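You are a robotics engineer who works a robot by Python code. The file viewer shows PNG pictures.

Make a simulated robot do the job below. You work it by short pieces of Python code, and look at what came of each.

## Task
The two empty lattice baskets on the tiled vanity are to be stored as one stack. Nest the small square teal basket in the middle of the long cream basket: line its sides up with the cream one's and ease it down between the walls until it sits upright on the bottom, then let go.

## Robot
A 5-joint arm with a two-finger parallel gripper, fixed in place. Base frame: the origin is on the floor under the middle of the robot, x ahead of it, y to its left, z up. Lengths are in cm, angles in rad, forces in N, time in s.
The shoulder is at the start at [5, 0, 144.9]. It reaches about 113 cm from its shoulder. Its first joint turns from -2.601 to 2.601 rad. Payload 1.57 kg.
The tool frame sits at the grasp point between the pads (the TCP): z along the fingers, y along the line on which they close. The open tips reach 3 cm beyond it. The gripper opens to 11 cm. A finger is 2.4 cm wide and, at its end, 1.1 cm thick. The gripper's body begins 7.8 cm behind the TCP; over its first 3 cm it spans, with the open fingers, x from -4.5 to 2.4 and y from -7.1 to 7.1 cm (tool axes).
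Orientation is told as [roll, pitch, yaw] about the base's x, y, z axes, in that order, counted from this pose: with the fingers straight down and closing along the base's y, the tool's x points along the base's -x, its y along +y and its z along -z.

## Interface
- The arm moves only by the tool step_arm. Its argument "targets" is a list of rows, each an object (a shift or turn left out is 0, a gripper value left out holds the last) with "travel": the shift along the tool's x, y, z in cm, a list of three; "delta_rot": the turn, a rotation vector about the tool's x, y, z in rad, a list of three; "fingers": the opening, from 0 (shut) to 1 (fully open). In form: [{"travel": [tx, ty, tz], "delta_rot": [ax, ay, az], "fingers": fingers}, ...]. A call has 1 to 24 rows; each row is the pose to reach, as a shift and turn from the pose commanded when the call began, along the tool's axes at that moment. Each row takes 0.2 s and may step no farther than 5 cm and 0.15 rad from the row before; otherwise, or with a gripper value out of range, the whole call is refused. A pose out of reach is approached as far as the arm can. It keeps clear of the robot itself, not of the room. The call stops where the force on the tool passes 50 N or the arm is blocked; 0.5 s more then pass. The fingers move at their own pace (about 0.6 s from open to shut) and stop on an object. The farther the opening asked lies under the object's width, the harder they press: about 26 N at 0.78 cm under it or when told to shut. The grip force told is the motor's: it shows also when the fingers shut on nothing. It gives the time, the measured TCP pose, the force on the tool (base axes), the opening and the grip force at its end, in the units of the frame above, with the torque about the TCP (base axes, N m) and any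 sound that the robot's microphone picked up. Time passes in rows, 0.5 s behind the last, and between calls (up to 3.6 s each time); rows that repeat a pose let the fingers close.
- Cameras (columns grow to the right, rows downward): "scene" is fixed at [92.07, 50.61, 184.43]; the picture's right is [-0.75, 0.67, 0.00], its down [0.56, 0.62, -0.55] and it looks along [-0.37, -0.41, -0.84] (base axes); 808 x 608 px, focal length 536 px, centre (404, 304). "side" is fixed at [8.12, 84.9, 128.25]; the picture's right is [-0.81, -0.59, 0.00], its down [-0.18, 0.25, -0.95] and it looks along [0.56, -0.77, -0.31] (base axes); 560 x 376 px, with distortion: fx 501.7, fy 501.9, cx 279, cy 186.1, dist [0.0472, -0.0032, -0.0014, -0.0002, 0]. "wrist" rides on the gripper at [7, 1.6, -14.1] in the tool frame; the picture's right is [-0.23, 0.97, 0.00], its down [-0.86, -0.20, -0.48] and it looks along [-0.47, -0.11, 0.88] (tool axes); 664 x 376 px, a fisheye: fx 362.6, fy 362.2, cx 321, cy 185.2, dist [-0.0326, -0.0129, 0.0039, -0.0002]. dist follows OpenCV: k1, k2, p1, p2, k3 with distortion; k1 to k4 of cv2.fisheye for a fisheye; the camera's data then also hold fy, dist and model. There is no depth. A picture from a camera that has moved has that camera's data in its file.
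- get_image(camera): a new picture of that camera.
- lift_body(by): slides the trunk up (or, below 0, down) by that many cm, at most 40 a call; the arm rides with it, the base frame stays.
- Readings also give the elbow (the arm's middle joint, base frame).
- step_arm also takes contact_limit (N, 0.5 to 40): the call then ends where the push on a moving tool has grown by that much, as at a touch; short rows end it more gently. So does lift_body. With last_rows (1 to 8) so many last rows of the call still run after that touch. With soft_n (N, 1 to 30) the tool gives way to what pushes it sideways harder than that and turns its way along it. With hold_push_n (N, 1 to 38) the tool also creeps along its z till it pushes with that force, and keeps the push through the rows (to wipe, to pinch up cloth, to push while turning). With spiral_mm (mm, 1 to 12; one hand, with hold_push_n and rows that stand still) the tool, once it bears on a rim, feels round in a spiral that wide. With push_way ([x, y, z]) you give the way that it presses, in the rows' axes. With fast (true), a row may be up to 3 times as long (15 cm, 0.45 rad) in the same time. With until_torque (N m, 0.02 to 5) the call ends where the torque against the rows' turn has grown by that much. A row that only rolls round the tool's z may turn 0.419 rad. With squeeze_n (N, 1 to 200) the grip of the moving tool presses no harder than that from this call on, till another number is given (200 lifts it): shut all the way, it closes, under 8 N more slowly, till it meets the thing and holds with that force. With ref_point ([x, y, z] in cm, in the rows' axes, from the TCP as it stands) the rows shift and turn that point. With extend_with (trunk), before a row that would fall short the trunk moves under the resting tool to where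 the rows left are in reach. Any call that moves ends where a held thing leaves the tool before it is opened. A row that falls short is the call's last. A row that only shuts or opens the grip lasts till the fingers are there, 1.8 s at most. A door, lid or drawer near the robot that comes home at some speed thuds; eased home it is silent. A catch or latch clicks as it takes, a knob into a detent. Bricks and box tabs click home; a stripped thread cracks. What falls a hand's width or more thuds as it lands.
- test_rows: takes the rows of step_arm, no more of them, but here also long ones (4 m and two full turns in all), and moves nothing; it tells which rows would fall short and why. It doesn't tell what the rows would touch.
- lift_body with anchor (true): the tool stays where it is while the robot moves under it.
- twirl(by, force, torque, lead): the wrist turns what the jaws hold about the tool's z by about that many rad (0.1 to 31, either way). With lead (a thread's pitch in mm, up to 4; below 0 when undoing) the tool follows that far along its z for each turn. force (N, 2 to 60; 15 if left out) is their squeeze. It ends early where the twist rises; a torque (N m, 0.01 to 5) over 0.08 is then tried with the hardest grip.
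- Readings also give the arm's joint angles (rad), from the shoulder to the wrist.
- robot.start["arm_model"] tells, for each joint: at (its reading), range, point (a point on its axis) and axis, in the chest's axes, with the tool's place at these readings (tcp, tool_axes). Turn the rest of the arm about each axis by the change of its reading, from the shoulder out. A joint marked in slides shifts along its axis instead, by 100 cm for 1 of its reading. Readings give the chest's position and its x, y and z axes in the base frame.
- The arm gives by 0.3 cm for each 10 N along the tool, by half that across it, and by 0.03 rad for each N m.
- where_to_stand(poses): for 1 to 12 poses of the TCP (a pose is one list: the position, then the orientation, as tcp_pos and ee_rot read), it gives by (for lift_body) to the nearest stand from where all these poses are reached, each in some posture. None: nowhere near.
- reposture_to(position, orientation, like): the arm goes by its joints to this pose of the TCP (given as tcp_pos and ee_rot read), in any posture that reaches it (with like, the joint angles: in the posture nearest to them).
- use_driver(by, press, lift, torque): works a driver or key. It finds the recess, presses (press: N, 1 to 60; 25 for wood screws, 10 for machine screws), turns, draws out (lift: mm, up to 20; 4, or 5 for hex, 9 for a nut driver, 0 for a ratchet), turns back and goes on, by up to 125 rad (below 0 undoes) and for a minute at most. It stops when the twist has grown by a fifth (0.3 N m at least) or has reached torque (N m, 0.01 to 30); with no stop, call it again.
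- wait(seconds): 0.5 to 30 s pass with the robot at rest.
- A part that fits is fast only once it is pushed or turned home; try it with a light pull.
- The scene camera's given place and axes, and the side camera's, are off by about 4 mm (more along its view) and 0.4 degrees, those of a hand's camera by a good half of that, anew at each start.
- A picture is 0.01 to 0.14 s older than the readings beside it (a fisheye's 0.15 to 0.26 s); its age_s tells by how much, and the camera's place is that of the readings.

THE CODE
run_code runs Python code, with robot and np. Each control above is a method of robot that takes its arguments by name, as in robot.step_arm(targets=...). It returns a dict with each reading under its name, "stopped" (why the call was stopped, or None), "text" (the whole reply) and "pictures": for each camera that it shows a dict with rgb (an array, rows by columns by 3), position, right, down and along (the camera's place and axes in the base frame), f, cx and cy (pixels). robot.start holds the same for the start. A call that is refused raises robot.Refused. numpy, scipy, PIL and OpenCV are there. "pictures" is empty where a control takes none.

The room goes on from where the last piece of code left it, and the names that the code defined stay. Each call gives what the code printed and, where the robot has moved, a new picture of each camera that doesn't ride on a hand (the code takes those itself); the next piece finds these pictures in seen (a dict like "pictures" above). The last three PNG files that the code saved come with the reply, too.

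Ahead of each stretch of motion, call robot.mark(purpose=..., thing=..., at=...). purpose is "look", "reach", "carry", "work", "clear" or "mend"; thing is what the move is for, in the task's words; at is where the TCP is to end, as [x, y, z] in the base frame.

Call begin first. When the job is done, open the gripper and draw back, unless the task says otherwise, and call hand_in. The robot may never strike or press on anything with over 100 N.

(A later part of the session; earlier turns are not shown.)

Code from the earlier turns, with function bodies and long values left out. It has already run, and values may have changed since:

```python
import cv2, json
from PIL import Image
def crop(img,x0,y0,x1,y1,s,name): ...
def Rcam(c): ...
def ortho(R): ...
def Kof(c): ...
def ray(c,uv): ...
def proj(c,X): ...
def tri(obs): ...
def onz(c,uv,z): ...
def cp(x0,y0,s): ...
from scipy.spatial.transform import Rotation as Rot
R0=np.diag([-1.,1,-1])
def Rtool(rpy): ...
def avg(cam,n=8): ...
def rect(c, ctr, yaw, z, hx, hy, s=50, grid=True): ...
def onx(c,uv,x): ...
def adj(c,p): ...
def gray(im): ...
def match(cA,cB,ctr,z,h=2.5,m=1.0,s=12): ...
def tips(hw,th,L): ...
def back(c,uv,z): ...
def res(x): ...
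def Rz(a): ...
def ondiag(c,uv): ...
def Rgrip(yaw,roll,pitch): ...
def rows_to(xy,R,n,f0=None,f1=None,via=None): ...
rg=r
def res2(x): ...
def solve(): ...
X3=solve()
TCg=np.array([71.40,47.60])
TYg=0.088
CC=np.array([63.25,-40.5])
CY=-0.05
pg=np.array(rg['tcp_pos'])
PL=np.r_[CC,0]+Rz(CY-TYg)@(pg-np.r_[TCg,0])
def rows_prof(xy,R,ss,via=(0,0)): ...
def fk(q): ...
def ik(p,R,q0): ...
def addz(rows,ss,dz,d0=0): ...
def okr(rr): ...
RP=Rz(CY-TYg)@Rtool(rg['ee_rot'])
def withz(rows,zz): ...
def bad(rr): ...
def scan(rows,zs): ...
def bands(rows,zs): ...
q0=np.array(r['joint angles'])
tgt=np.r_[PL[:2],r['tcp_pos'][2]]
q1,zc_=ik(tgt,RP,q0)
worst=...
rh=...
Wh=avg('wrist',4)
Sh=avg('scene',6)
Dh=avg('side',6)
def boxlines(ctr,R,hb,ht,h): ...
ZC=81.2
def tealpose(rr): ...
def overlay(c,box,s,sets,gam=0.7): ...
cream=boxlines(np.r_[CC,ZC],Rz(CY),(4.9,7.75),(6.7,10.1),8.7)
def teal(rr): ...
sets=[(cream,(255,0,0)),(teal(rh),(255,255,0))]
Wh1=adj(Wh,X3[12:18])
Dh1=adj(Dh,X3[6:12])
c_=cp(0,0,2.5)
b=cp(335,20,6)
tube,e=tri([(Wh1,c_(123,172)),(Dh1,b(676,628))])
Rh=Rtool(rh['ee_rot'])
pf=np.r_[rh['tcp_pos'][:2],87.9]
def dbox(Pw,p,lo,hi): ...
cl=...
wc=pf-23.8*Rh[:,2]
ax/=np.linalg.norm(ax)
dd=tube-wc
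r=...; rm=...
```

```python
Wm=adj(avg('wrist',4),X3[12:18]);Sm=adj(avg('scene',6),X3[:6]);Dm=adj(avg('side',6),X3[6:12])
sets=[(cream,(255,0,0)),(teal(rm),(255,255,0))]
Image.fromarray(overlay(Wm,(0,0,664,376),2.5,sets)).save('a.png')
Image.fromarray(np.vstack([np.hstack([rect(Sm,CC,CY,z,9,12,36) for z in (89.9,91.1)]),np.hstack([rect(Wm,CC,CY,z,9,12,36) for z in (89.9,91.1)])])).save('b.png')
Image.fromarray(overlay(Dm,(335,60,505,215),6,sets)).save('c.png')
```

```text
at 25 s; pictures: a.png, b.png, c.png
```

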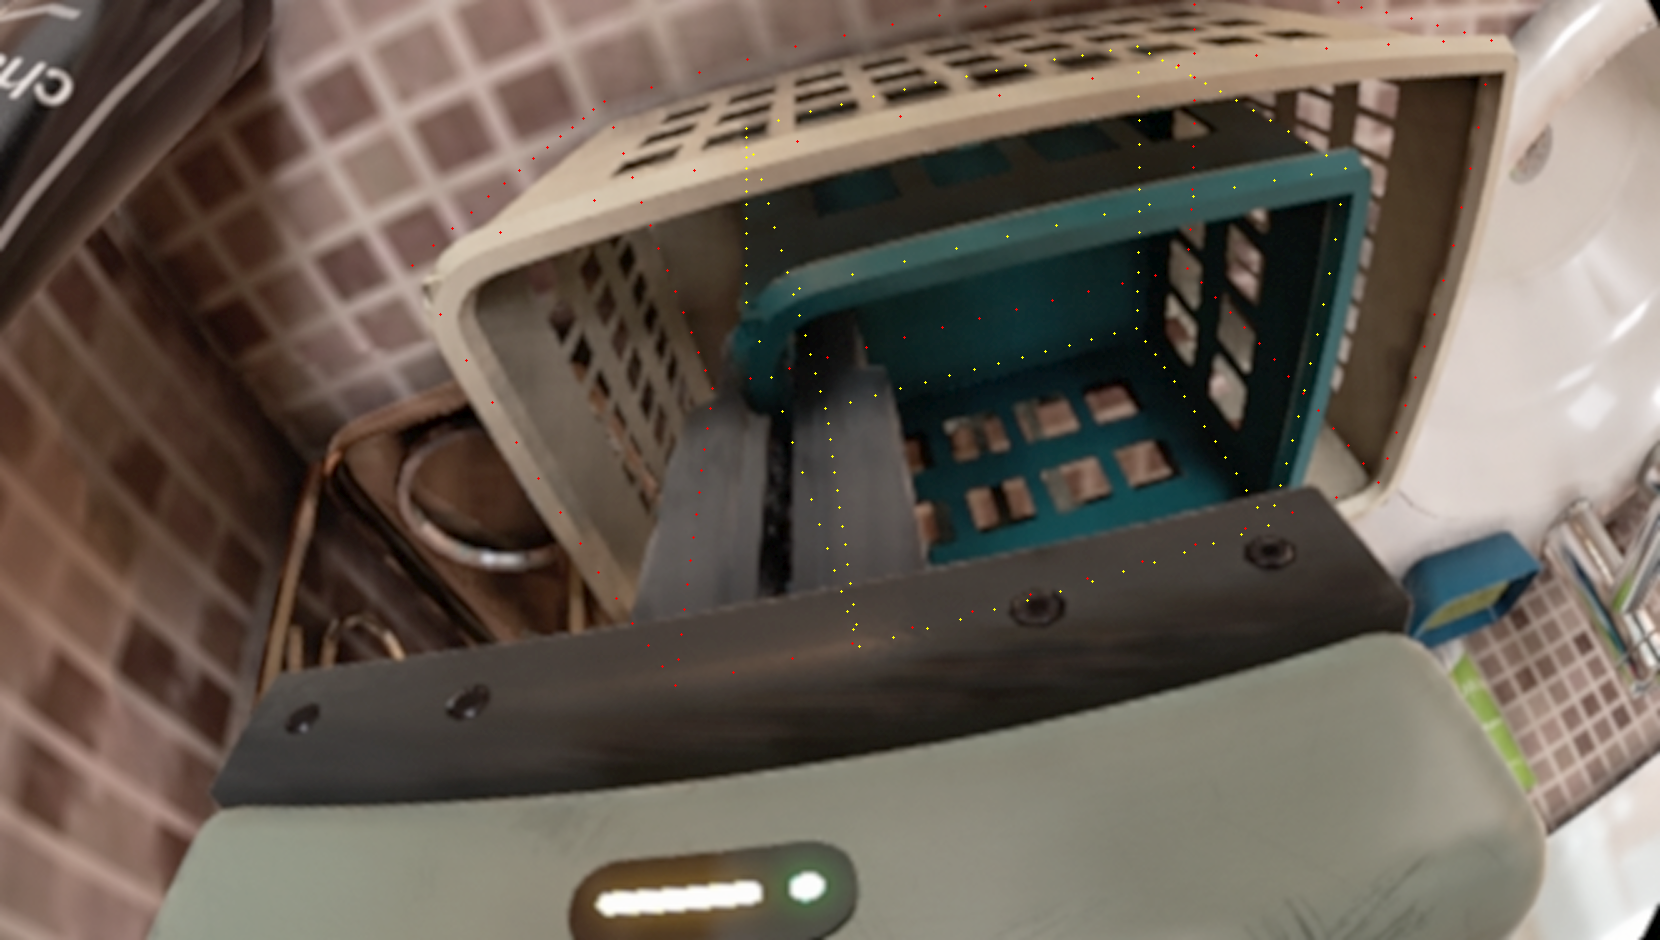

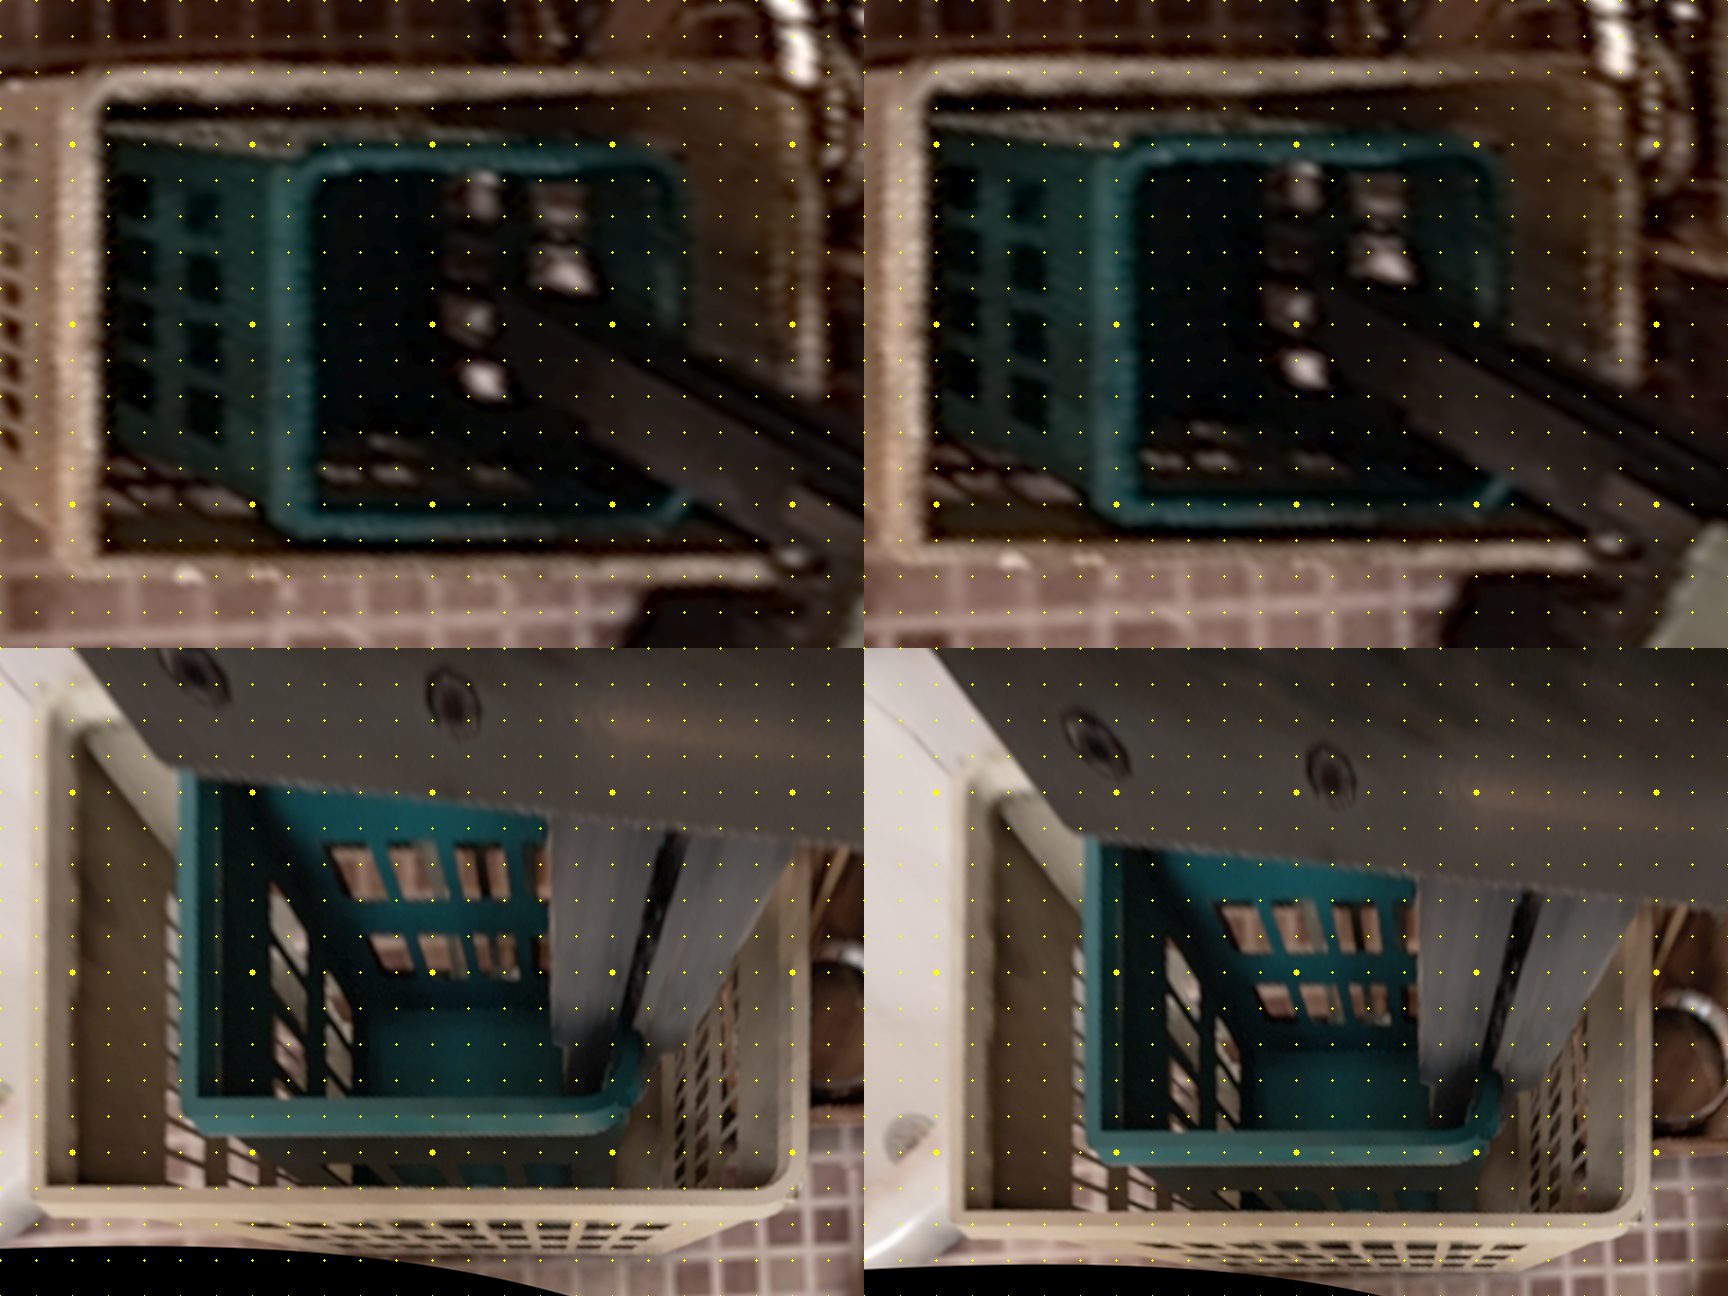

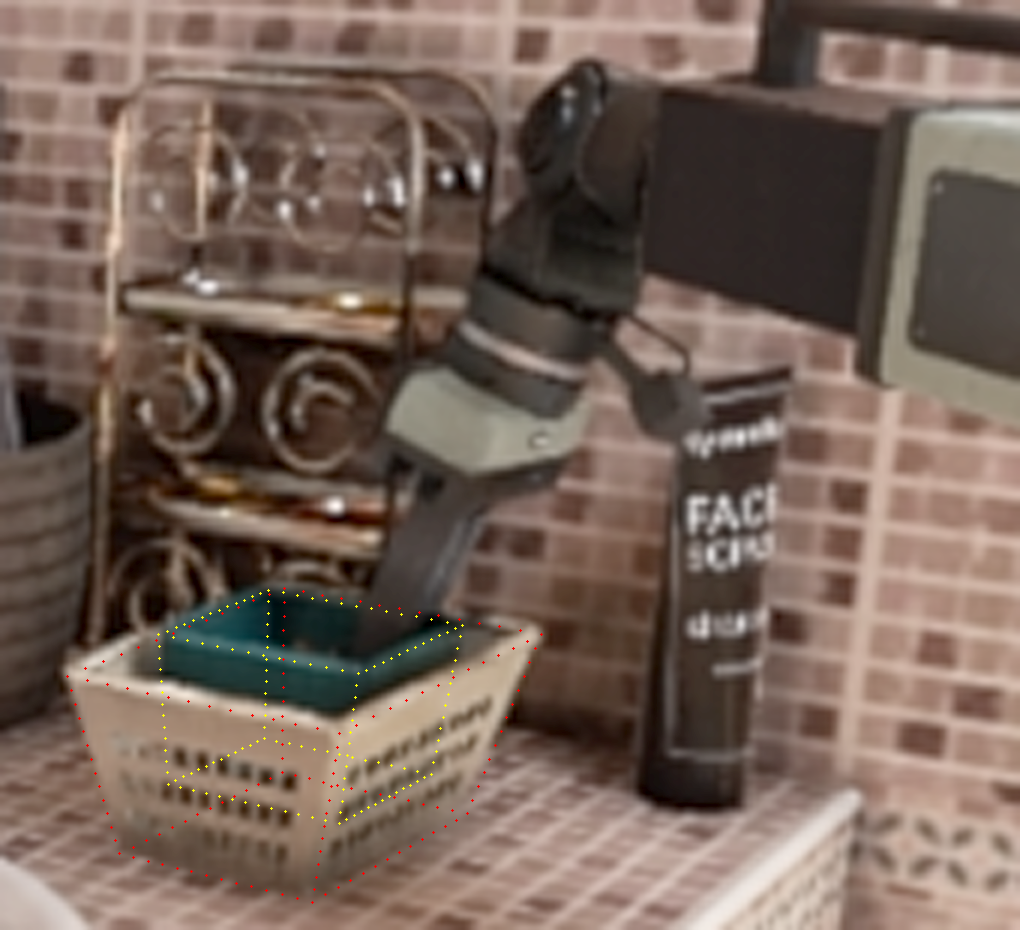

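```python
r=robot.lift_body(by=-2.6,contact_limit=2.5);print(r['text']);rs=r
Ws=adj(avg('wrist',2),X3[12:18])
Image.fromarray(overlay(Ws,(0,0,664,376),2.5,[])).save('a.png')
```

```text
time: 26.7
tcp_pos: [61.66, -45.64, 88.42]
ee_rot: [0.087, -0.326, -0.073]
force: [0.0, -0.1, -1.9]
torque: [0.04, -0.01, 0.01]
gripper_width: 0.24
gripper_force: 25.9
joint angles: [0.766, 0.0, 0.0, 0.159, 0.279, -1.381, -0.735]
elbow: [46.74, -40.27, 110.69]
trunk travel left (down, up): [-60.3, 36.7]
chest position: [0.03, -0.02, 110.93]
chest axes: [[1.0, 0.0, 0.0001], [0.0, 1.0, -0.0001], [-0.0001, 0.0001, 1.0]]
stopped: the force on the tool changed by as much as was asked; the commanded pose is now the measured one
at 27 s; pictures: scene, side, a.png
```

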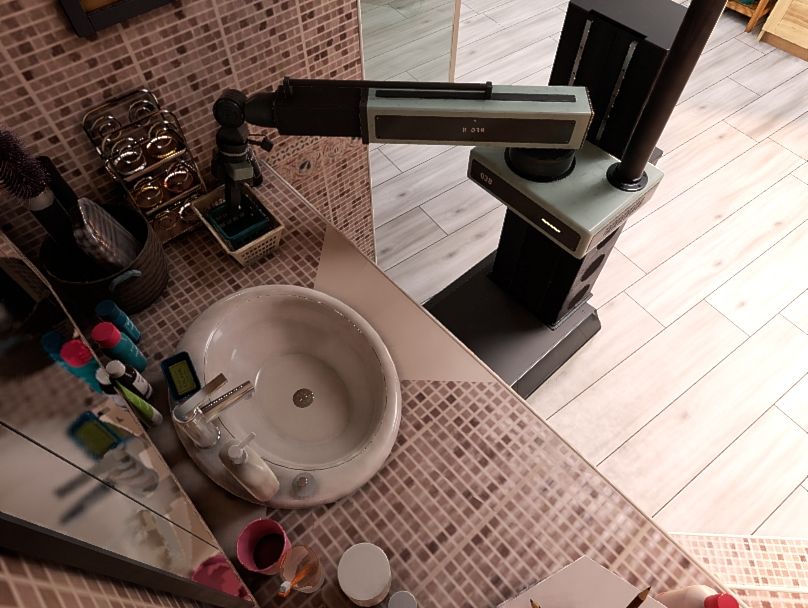

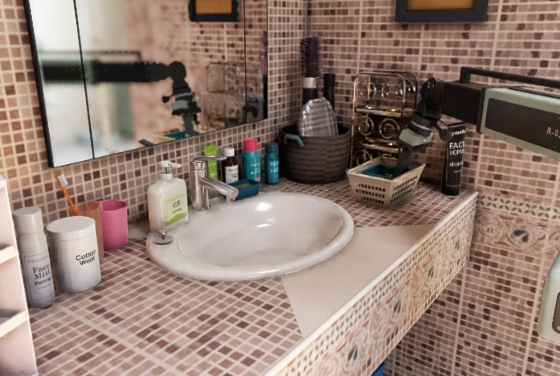

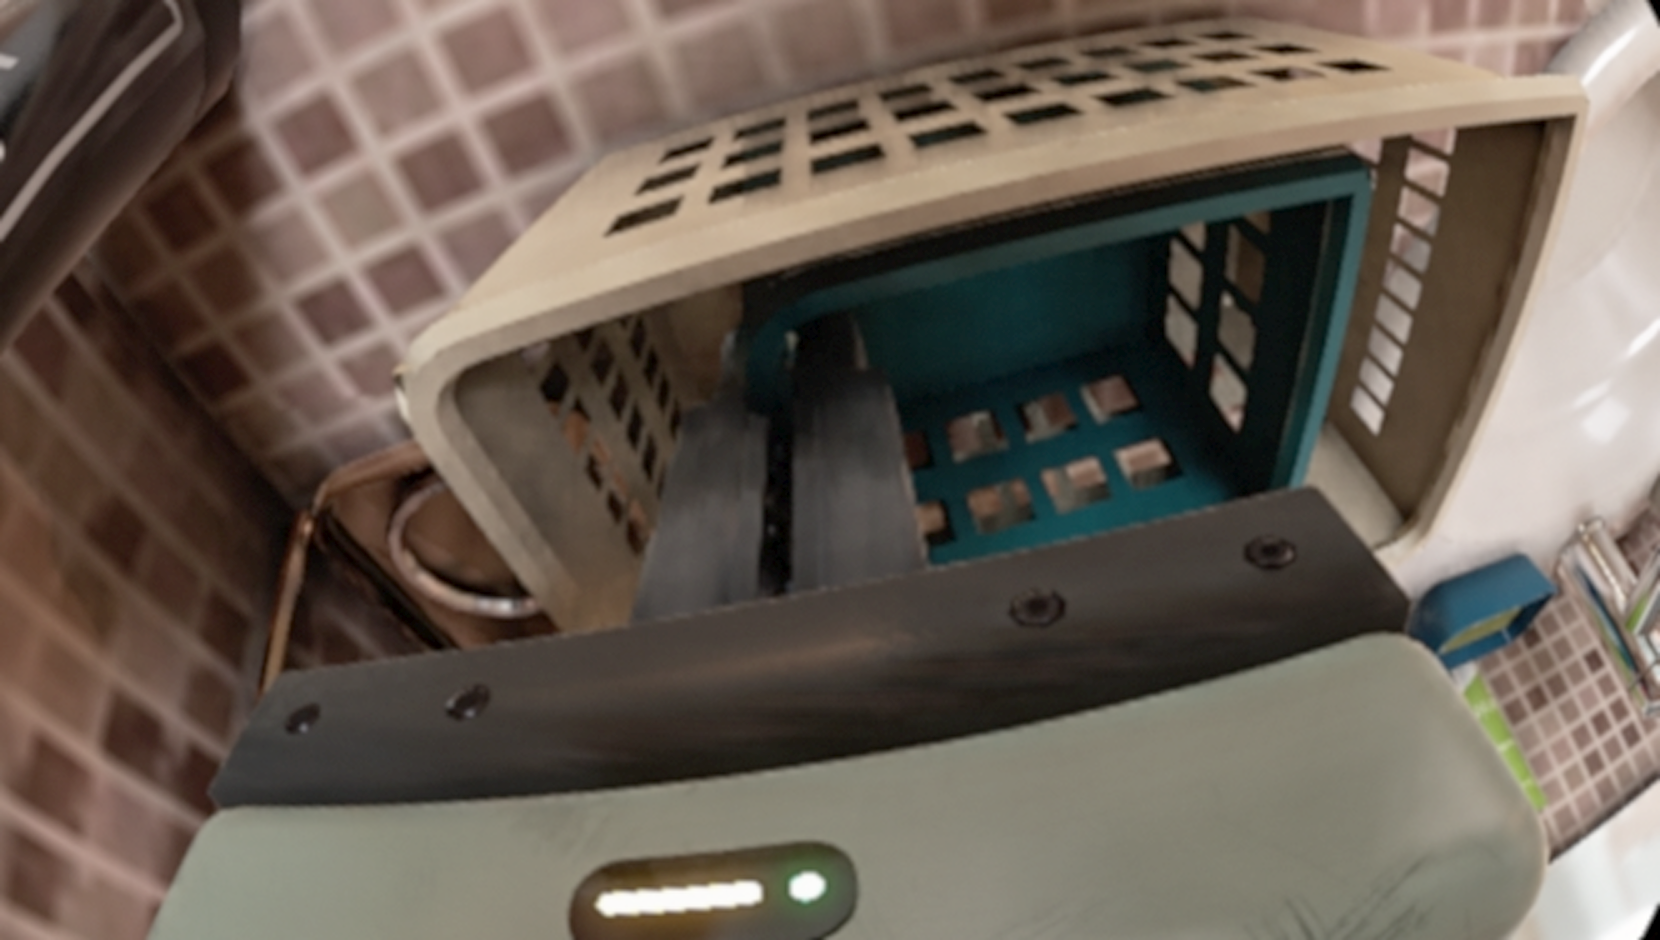

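```python
Ss=adj(avg('scene',6),X3[:6]);Ds=adj(avg('side',6),X3[6:12])
sets=[(cream,(255,0,0)),(teal(rs),(255,255,0))]
Image.fromarray(np.hstack([overlay(Dm,(335,140,435,220),9,sets[:1]),overlay(Ds,(335,140,435,220),9,sets)])).save('a.png')
Image.fromarray(np.vstack([np.hstack([rect(c,CC,CY,89.9,9,12,36) for c in (Sm,Ss)]),np.hstack([rect(c,CC,CY,90.2,9,12,36) for c in (Wm,Ws)])])).save('b.png')
Image.fromarray(np.hstack([rect(c,CC,CY,81.3,9,14,32) for c in (Wm,Ws)])).save('c.png')
```

```text
at 27 s; pictures: a.png, b.png, c.png
```

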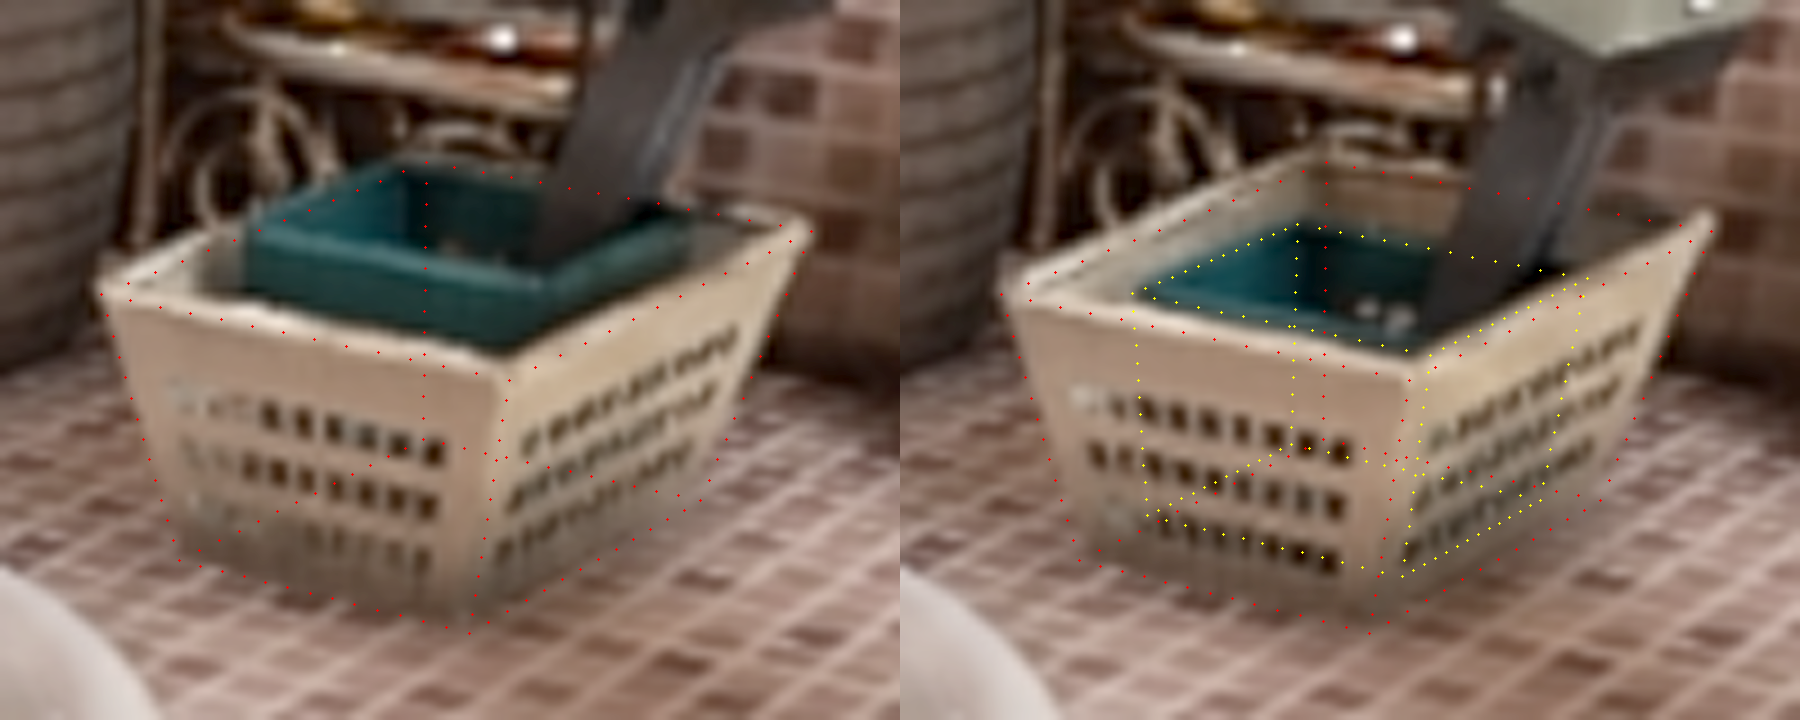

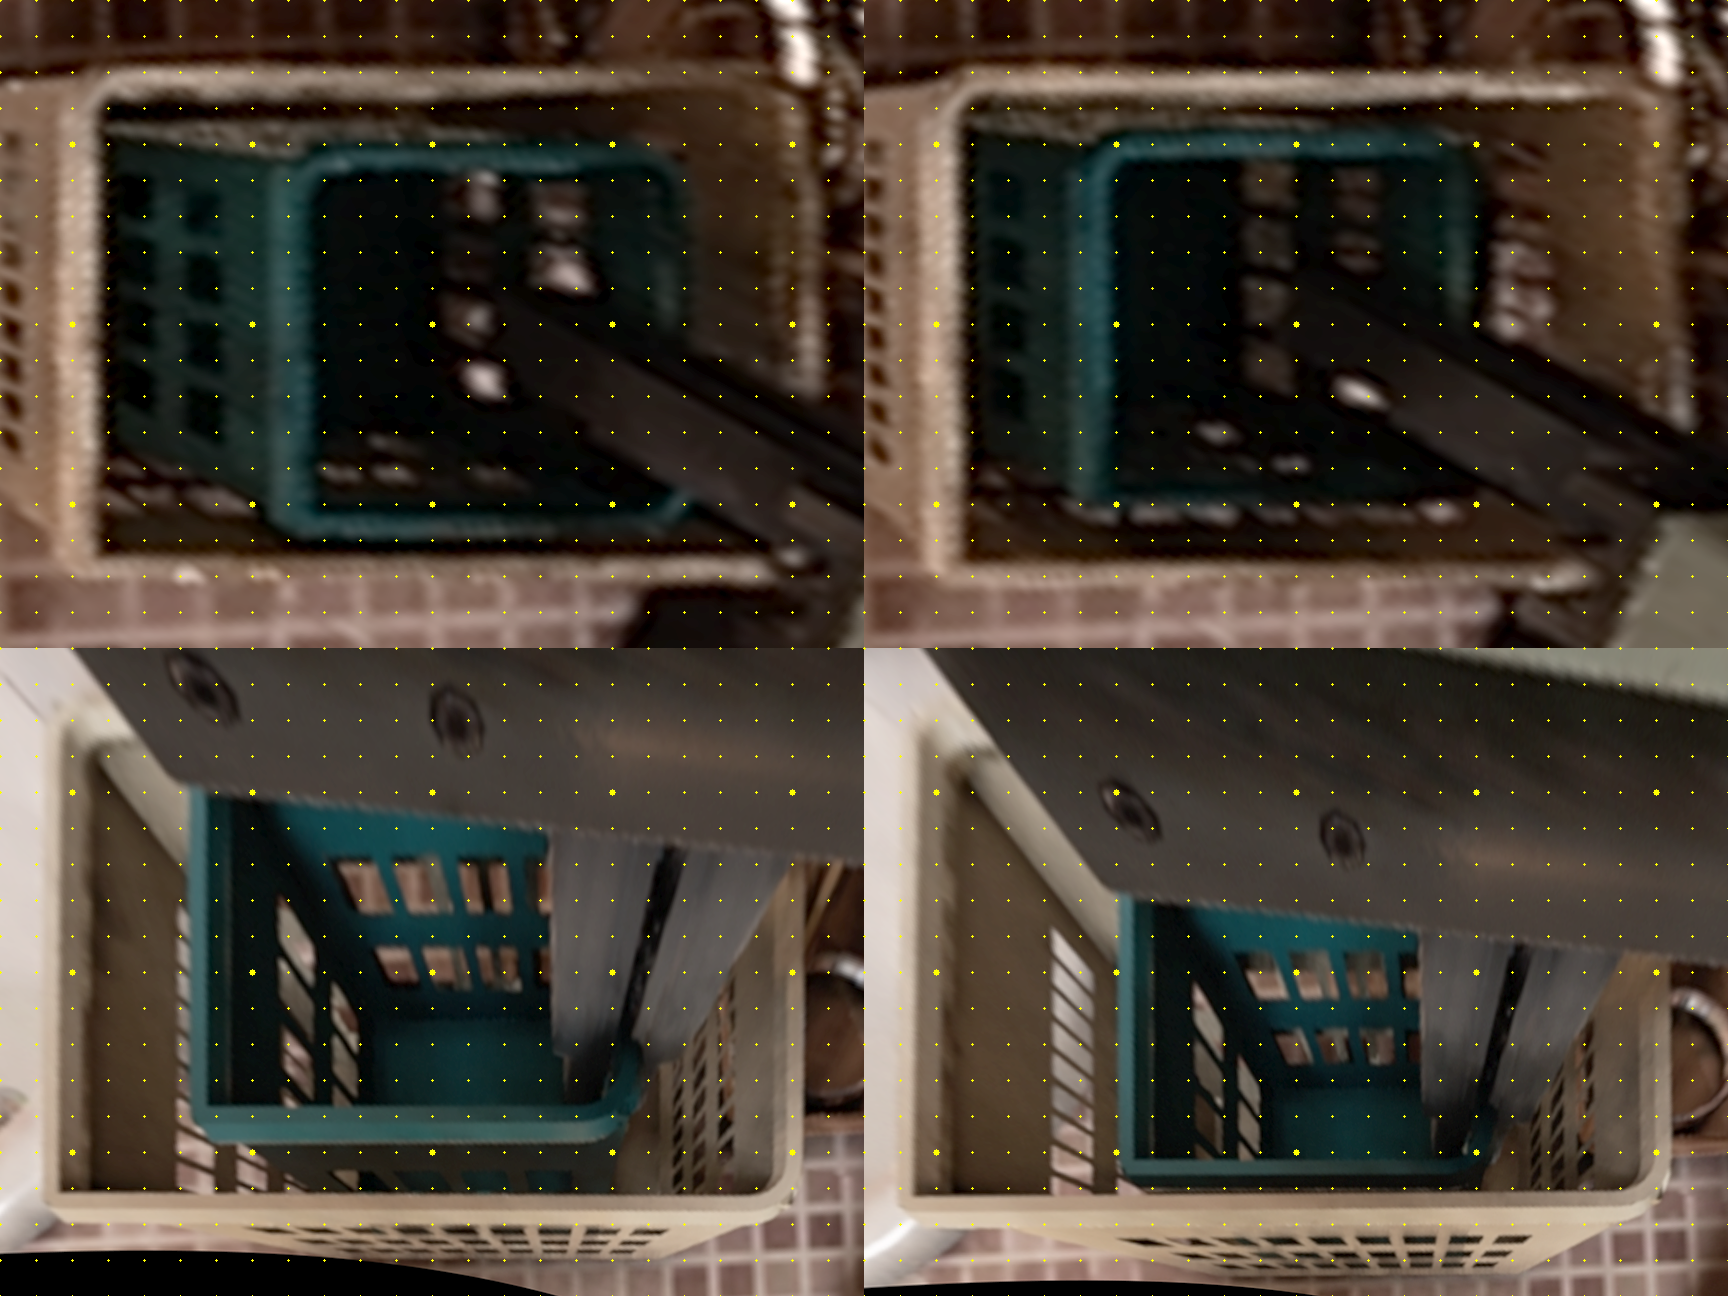

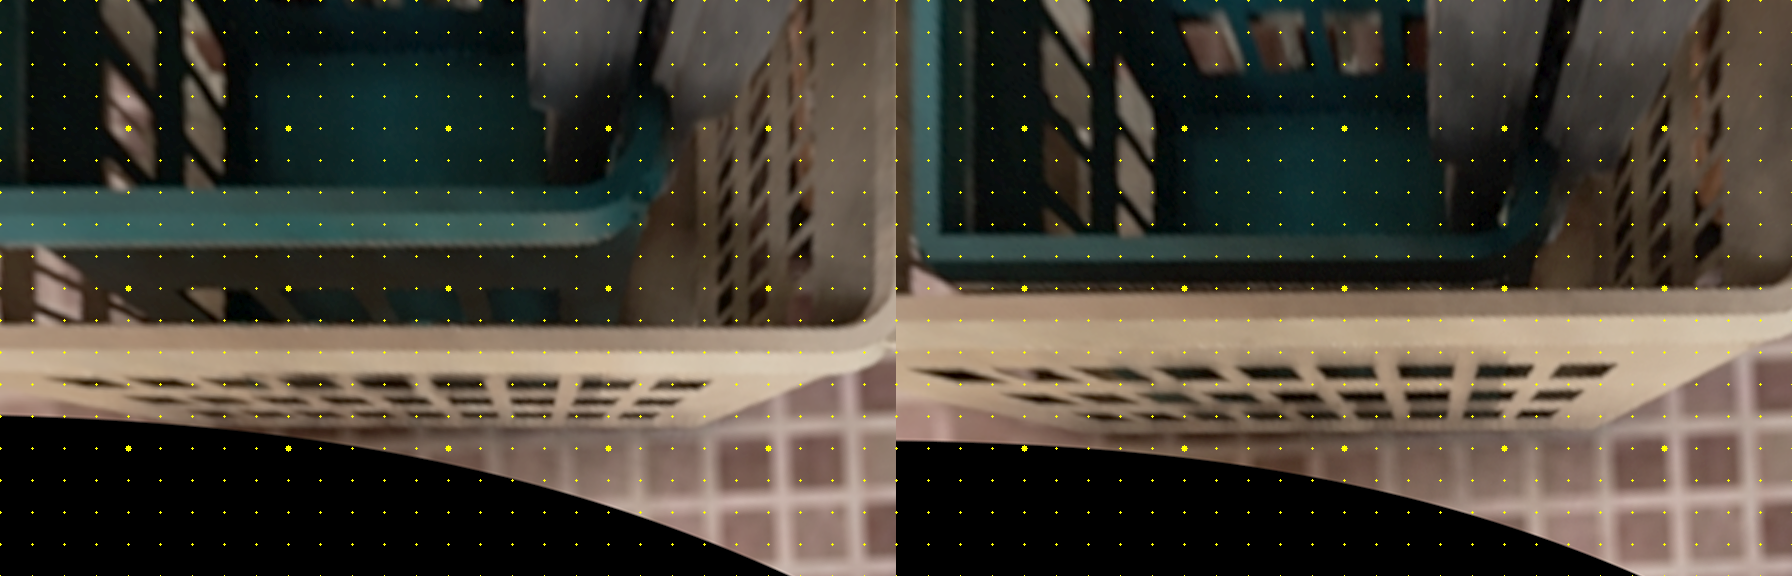

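```python
def shift(A,B,box):
    x0,y0,x1,y1=box
    ga=cv2.cvtColor(A['rgb'],cv2.COLOR_RGB2GRAY).astype(np.float32);gb=cv2.cvtColor(B['rgb'],cv2.COLOR_RGB2GRAY).astype(np.float32)
    s=10;up=lambda g:cv2.resize(g[y0-3:y1+3,x0-3:x1+3],None,fx=s,fy=s,interpolation=cv2.INTER_CUBIC)
    rr=cv2.matchTemplate(up(gb),up(ga)[30:-30,30:-30],cv2.TM_CCOEFF_NORMED);i,j=np.unravel_index(rr.argmax(),rr.shape)
    return (j-30)/s,(i-30)/s,round(float(rr.max()),2)
for nm,bx in [('+x+y top',(342,169,351,179)),('-x+y top',(385,180,397,187)),('-x-y top',(419,161,429,171)),('-x+y bot',(380,204,392,212)),('+x+y bot',(351,197,360,205)),('-x-y bot',(408,190,417,200)),('ref',(440,180,465,198))]:
    print('side',nm,shift(Dm,Ds,bx))
for nm,bx in [('-x+y top',(278,221,288,232)),('+x+y top',(227,251,238,259)),('+x-y top',(187,199,197,209)),('+x+y bot',(238,261,248,270))]:
    print('scene',nm,shift(Sm,Ss,bx))
# elevation views of the near long wall, on planes x = const (cream frame)
def elev(c,x0,slope,s=60):
    zs=np.arange(11,-1.5,-1/s);ys=np.arange(12,-12,-1/s);ZZ,YY=np.meshgrid(zs,ys,indexing='ij')
    Pl=np.stack([x0+slope*ZZ,YY,ZZ],-1).reshape(-1,3)@Rz(CY).T+np.r_[CC,ZC]
    p=proj(c,Pl).reshape(len(zs),len(ys),2).astype(np.float32);im=cv2.remap(c['rgb'],p[...,0],p[...,1],cv2.INTER_CUBIC)
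    im=(255*(im/255.)**0.6).astype(np.uint8)
    for k in range(-1,11):
        for l in range(-12,13): cv2.circle(im,(int((12-l)*s),int((11-k)*s)),3 if k%5==0 and l%5==0 else 1,(255,255,0),-1)
    return im
Image.fromarray(np.vstack([elev(Wm,-4.4,-0.23),elev(Ws,-4.55,-0.23)])).save('a.png')
```

```text
side +x+y top (np.float64(0.3), np.float64(0.1), 0.99)
side -x+y top (np.float64(0.6), np.float64(-0.2), 0.93)
side -x-y top (np.float64(0.6), np.float64(-0.6), 0.95)
side -x+y bot (np.float64(0.2), np.float64(0.1), 0.93)
side +x+y bot (np.float64(0.0), np.float64(0.1), 0.95)
side -x-y bot (np.float64(0.1), np.float64(-0.1), 0.95)
side ref (np.float64(0.0), np.float64(0.0), 1.0)
scene -x+y top (np.float64(0.4), np.float64(-0.5), 0.94)
scene +x+y top (np.float64(0.7), np.float64(-0.1), 0.95)
scene +x-y top (np.float64(0.0), np.float64(-0.1), 0.9)
scene +x+y bot (np.float64(0.8), np.float64(-0.4), 0.94)
at 27 s; pictures: a.png
```

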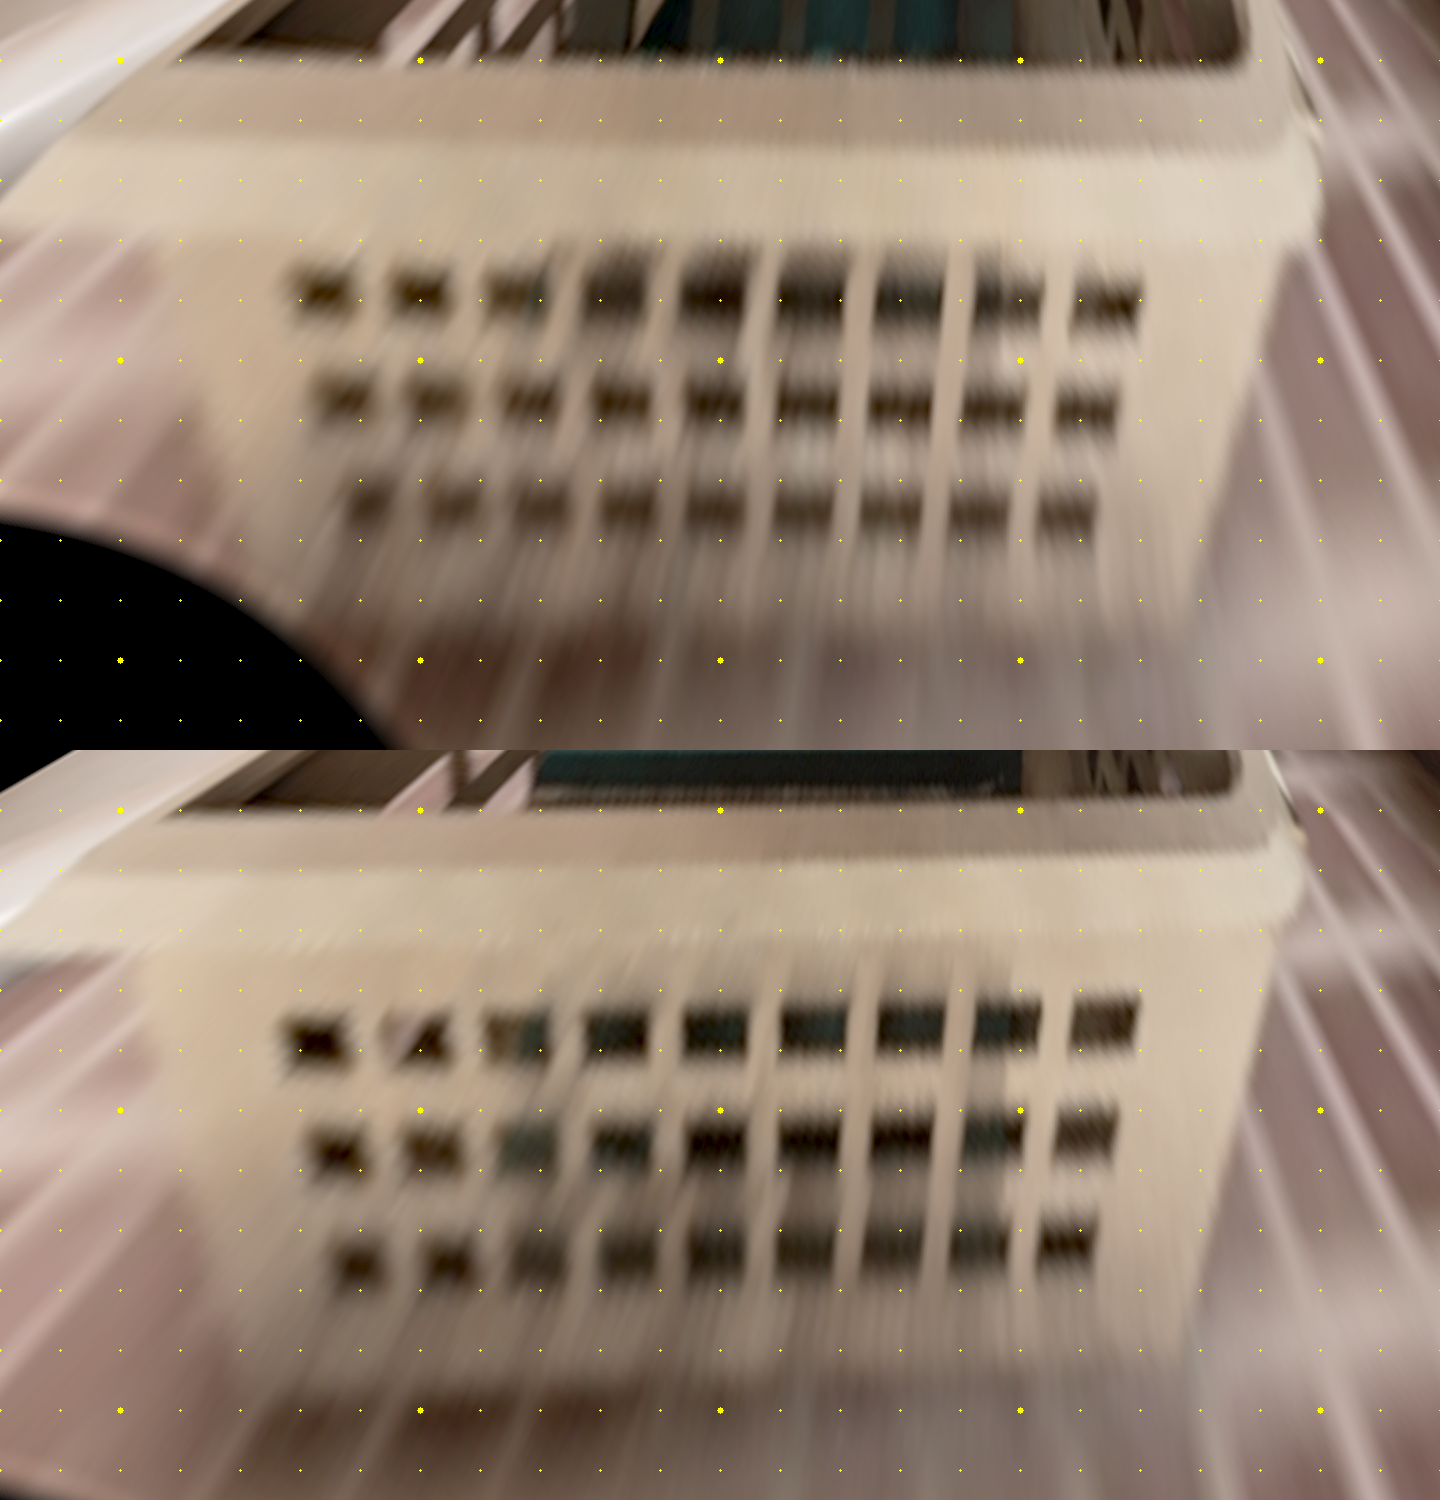

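```python
print(fk(rg['joint angles'])[0][2]+rg['chest position'][2],fk(rs['joint angles'])[0][2]+rs['chest position'][2])
r=robot.lift_body(by=-0.5,contact_limit=10);print(r['text']);rs2=r
Ws2=adj(avg('wrist',2),X3[12:18]);Ss2=adj(avg('scene',6),X3[:6]);Ds2=adj(avg('side',6),X3[6:12])
for nm,bx in [('+x+y top',(342,169,351,179)),('-x+y top',(385,180,397,187)),('-x-y top',(419,161,429,171))]:
    print('side',nm,shift(Dm,Ds2,bx))
Image.fromarray(overlay(Ws2,(0,0,664,376),2.5,[])).save('a.png')
```

```text
87.78842586965668 88.48031490448616
time: 27.7
tcp_pos: [61.52, -45.55, 88.33]
ee_rot: [0.091, -0.328, -0.073]
force: [0.2, -1.3, 1.4]
torque: [0.06, -0.16, -0.02]
gripper_width: 0.24
gripper_force: 25.6
joint angles: [0.768, 0.0, 0.0, 0.159, 0.284, -1.381, -0.738]
elbow: [46.39, -40.21, 110.97]
trunk travel left (down, up): [-60.2, 36.8]
chest position: [0.02, 0.01, 110.75]
chest axes: [[1.0, 0.0, 0.0001], [0.0, 1.0, -0.0001], [-0.0001, 0.0001, 1.0]]
stopped: the force on the tool changed by as much as was asked; the commanded pose is now the measured one
side +x+y top (np.float64(0.6), np.float64(0.2), 0.99)
side -x+y top (np.float64(0.9), np.float64(-0.1), 0.91)
side -x-y top (np.float64(0.2), np.float64(-0.2), 0.99)
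at 28 s; pictures: scene, side, a.png
```

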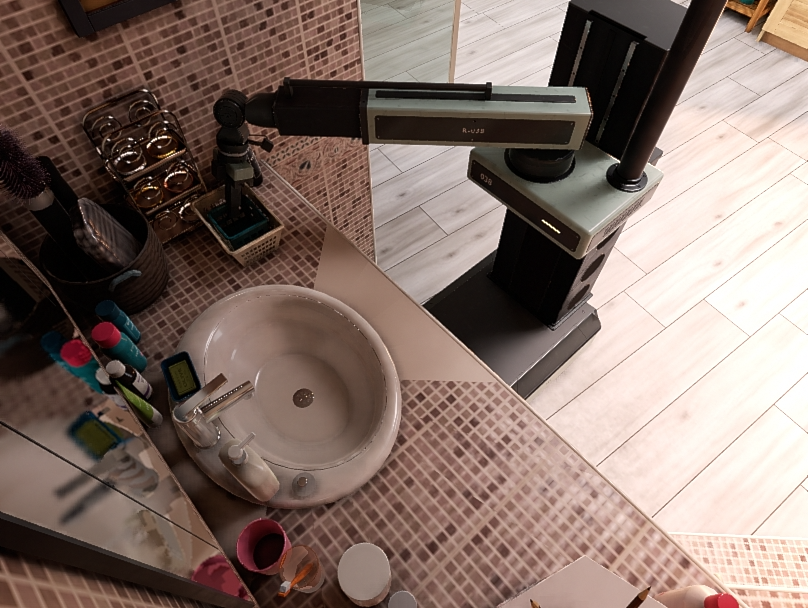

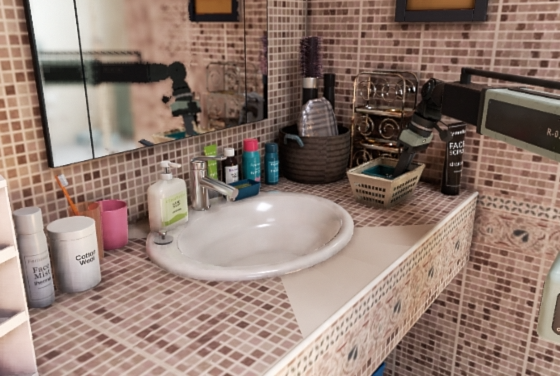

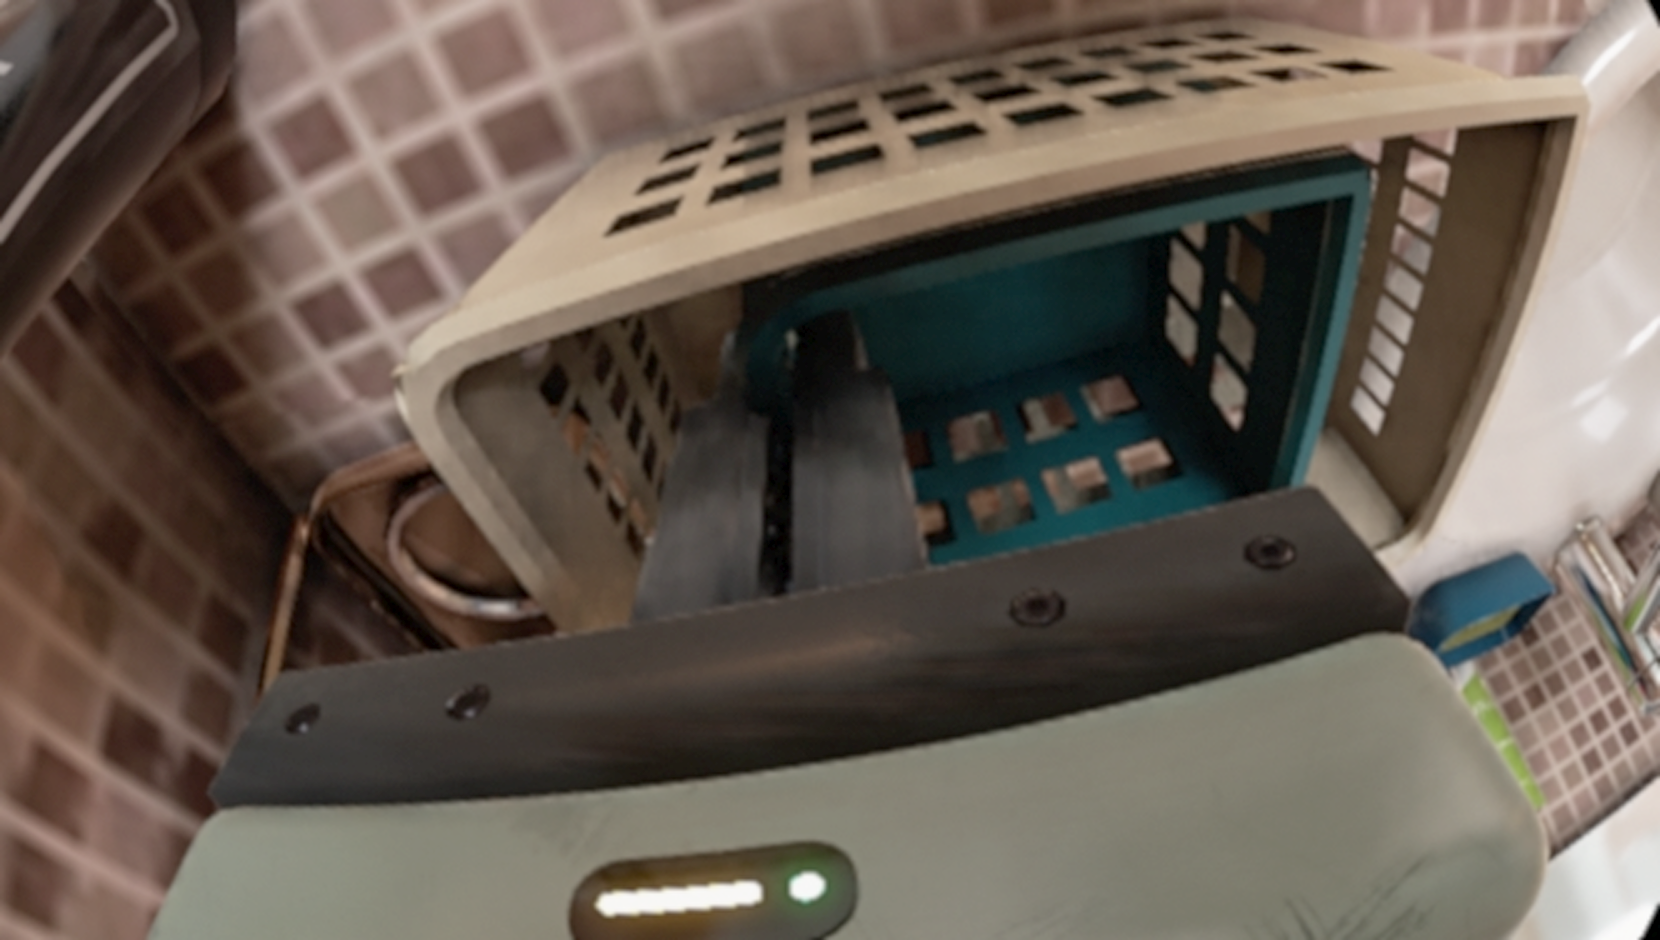

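```python
p=np.array(r['tcp_pos'])
robot.mark(purpose='clear',thing='small square teal basket',at=[float(p[0]-4),float(p[1]+9),float(p[2]+15)])
r=robot.step_arm(targets=[{'fingers':0.25}]);print(r['text'])
if r['gripper_width']>2 and r['stopped'] is None:
    r=robot.lift_body(by=15);print(r['text'])
Wf=adj(avg('wrist',2),X3[12:18])
Image.fromarray(overlay(Wf,(0,0,664,376),2,[])).save('a.png')
```

```text
time: 28.5
tcp_pos: [61.52, -45.55, 88.33]
ee_rot: [0.091, -0.328, -0.073]
force: [-0.1, 0.8, 0.2]
mean force: [-0.44, 0.3, 0.17]
torque: [0.02, -0.03, 0.04]
gripper_width: 2.75
gripper_force: 0.2
joint angles: [0.768, 0.0, 0.0, 0.159, 0.284, -1.381, -0.738]
elbow: [46.46, -40.22, 110.9]
joints allow a turn about the tool's z of: [3.665, -2.269]
trunk travel left (down, up): [-60.2, 36.8]
chest position: [0.03, 0.01, 110.76]
chest axes: [[1.0, 0.0, 0.0], [0.0, 1.0, 0.0], [0.0, 0.0, 1.0]]
time: 30.5
tcp_pos: [61.64, -45.63, 103.26]
ee_rot: [0.091, -0.328, -0.073]
force: [0.1, 0.0, -0.1]
torque: [-0.04, 0.0, 0.0]
gripper_width: 2.75
gripper_force: 0.1
joint angles: [0.768, 0.0, 0.0, 0.159, 0.284, -1.381, -0.738]
elbow: [46.94, -40.08, 125.88]
trunk travel left (down, up): [-75.2, 21.8]
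chest position: [0.14, -0.04, 125.78]
chest axes: [[1.0, 0.0, 0.0], [0.0, 1.0, 0.0], [0.0, 0.0, 1.0]]
at 31 s; pictures: scene, side, a.png
```

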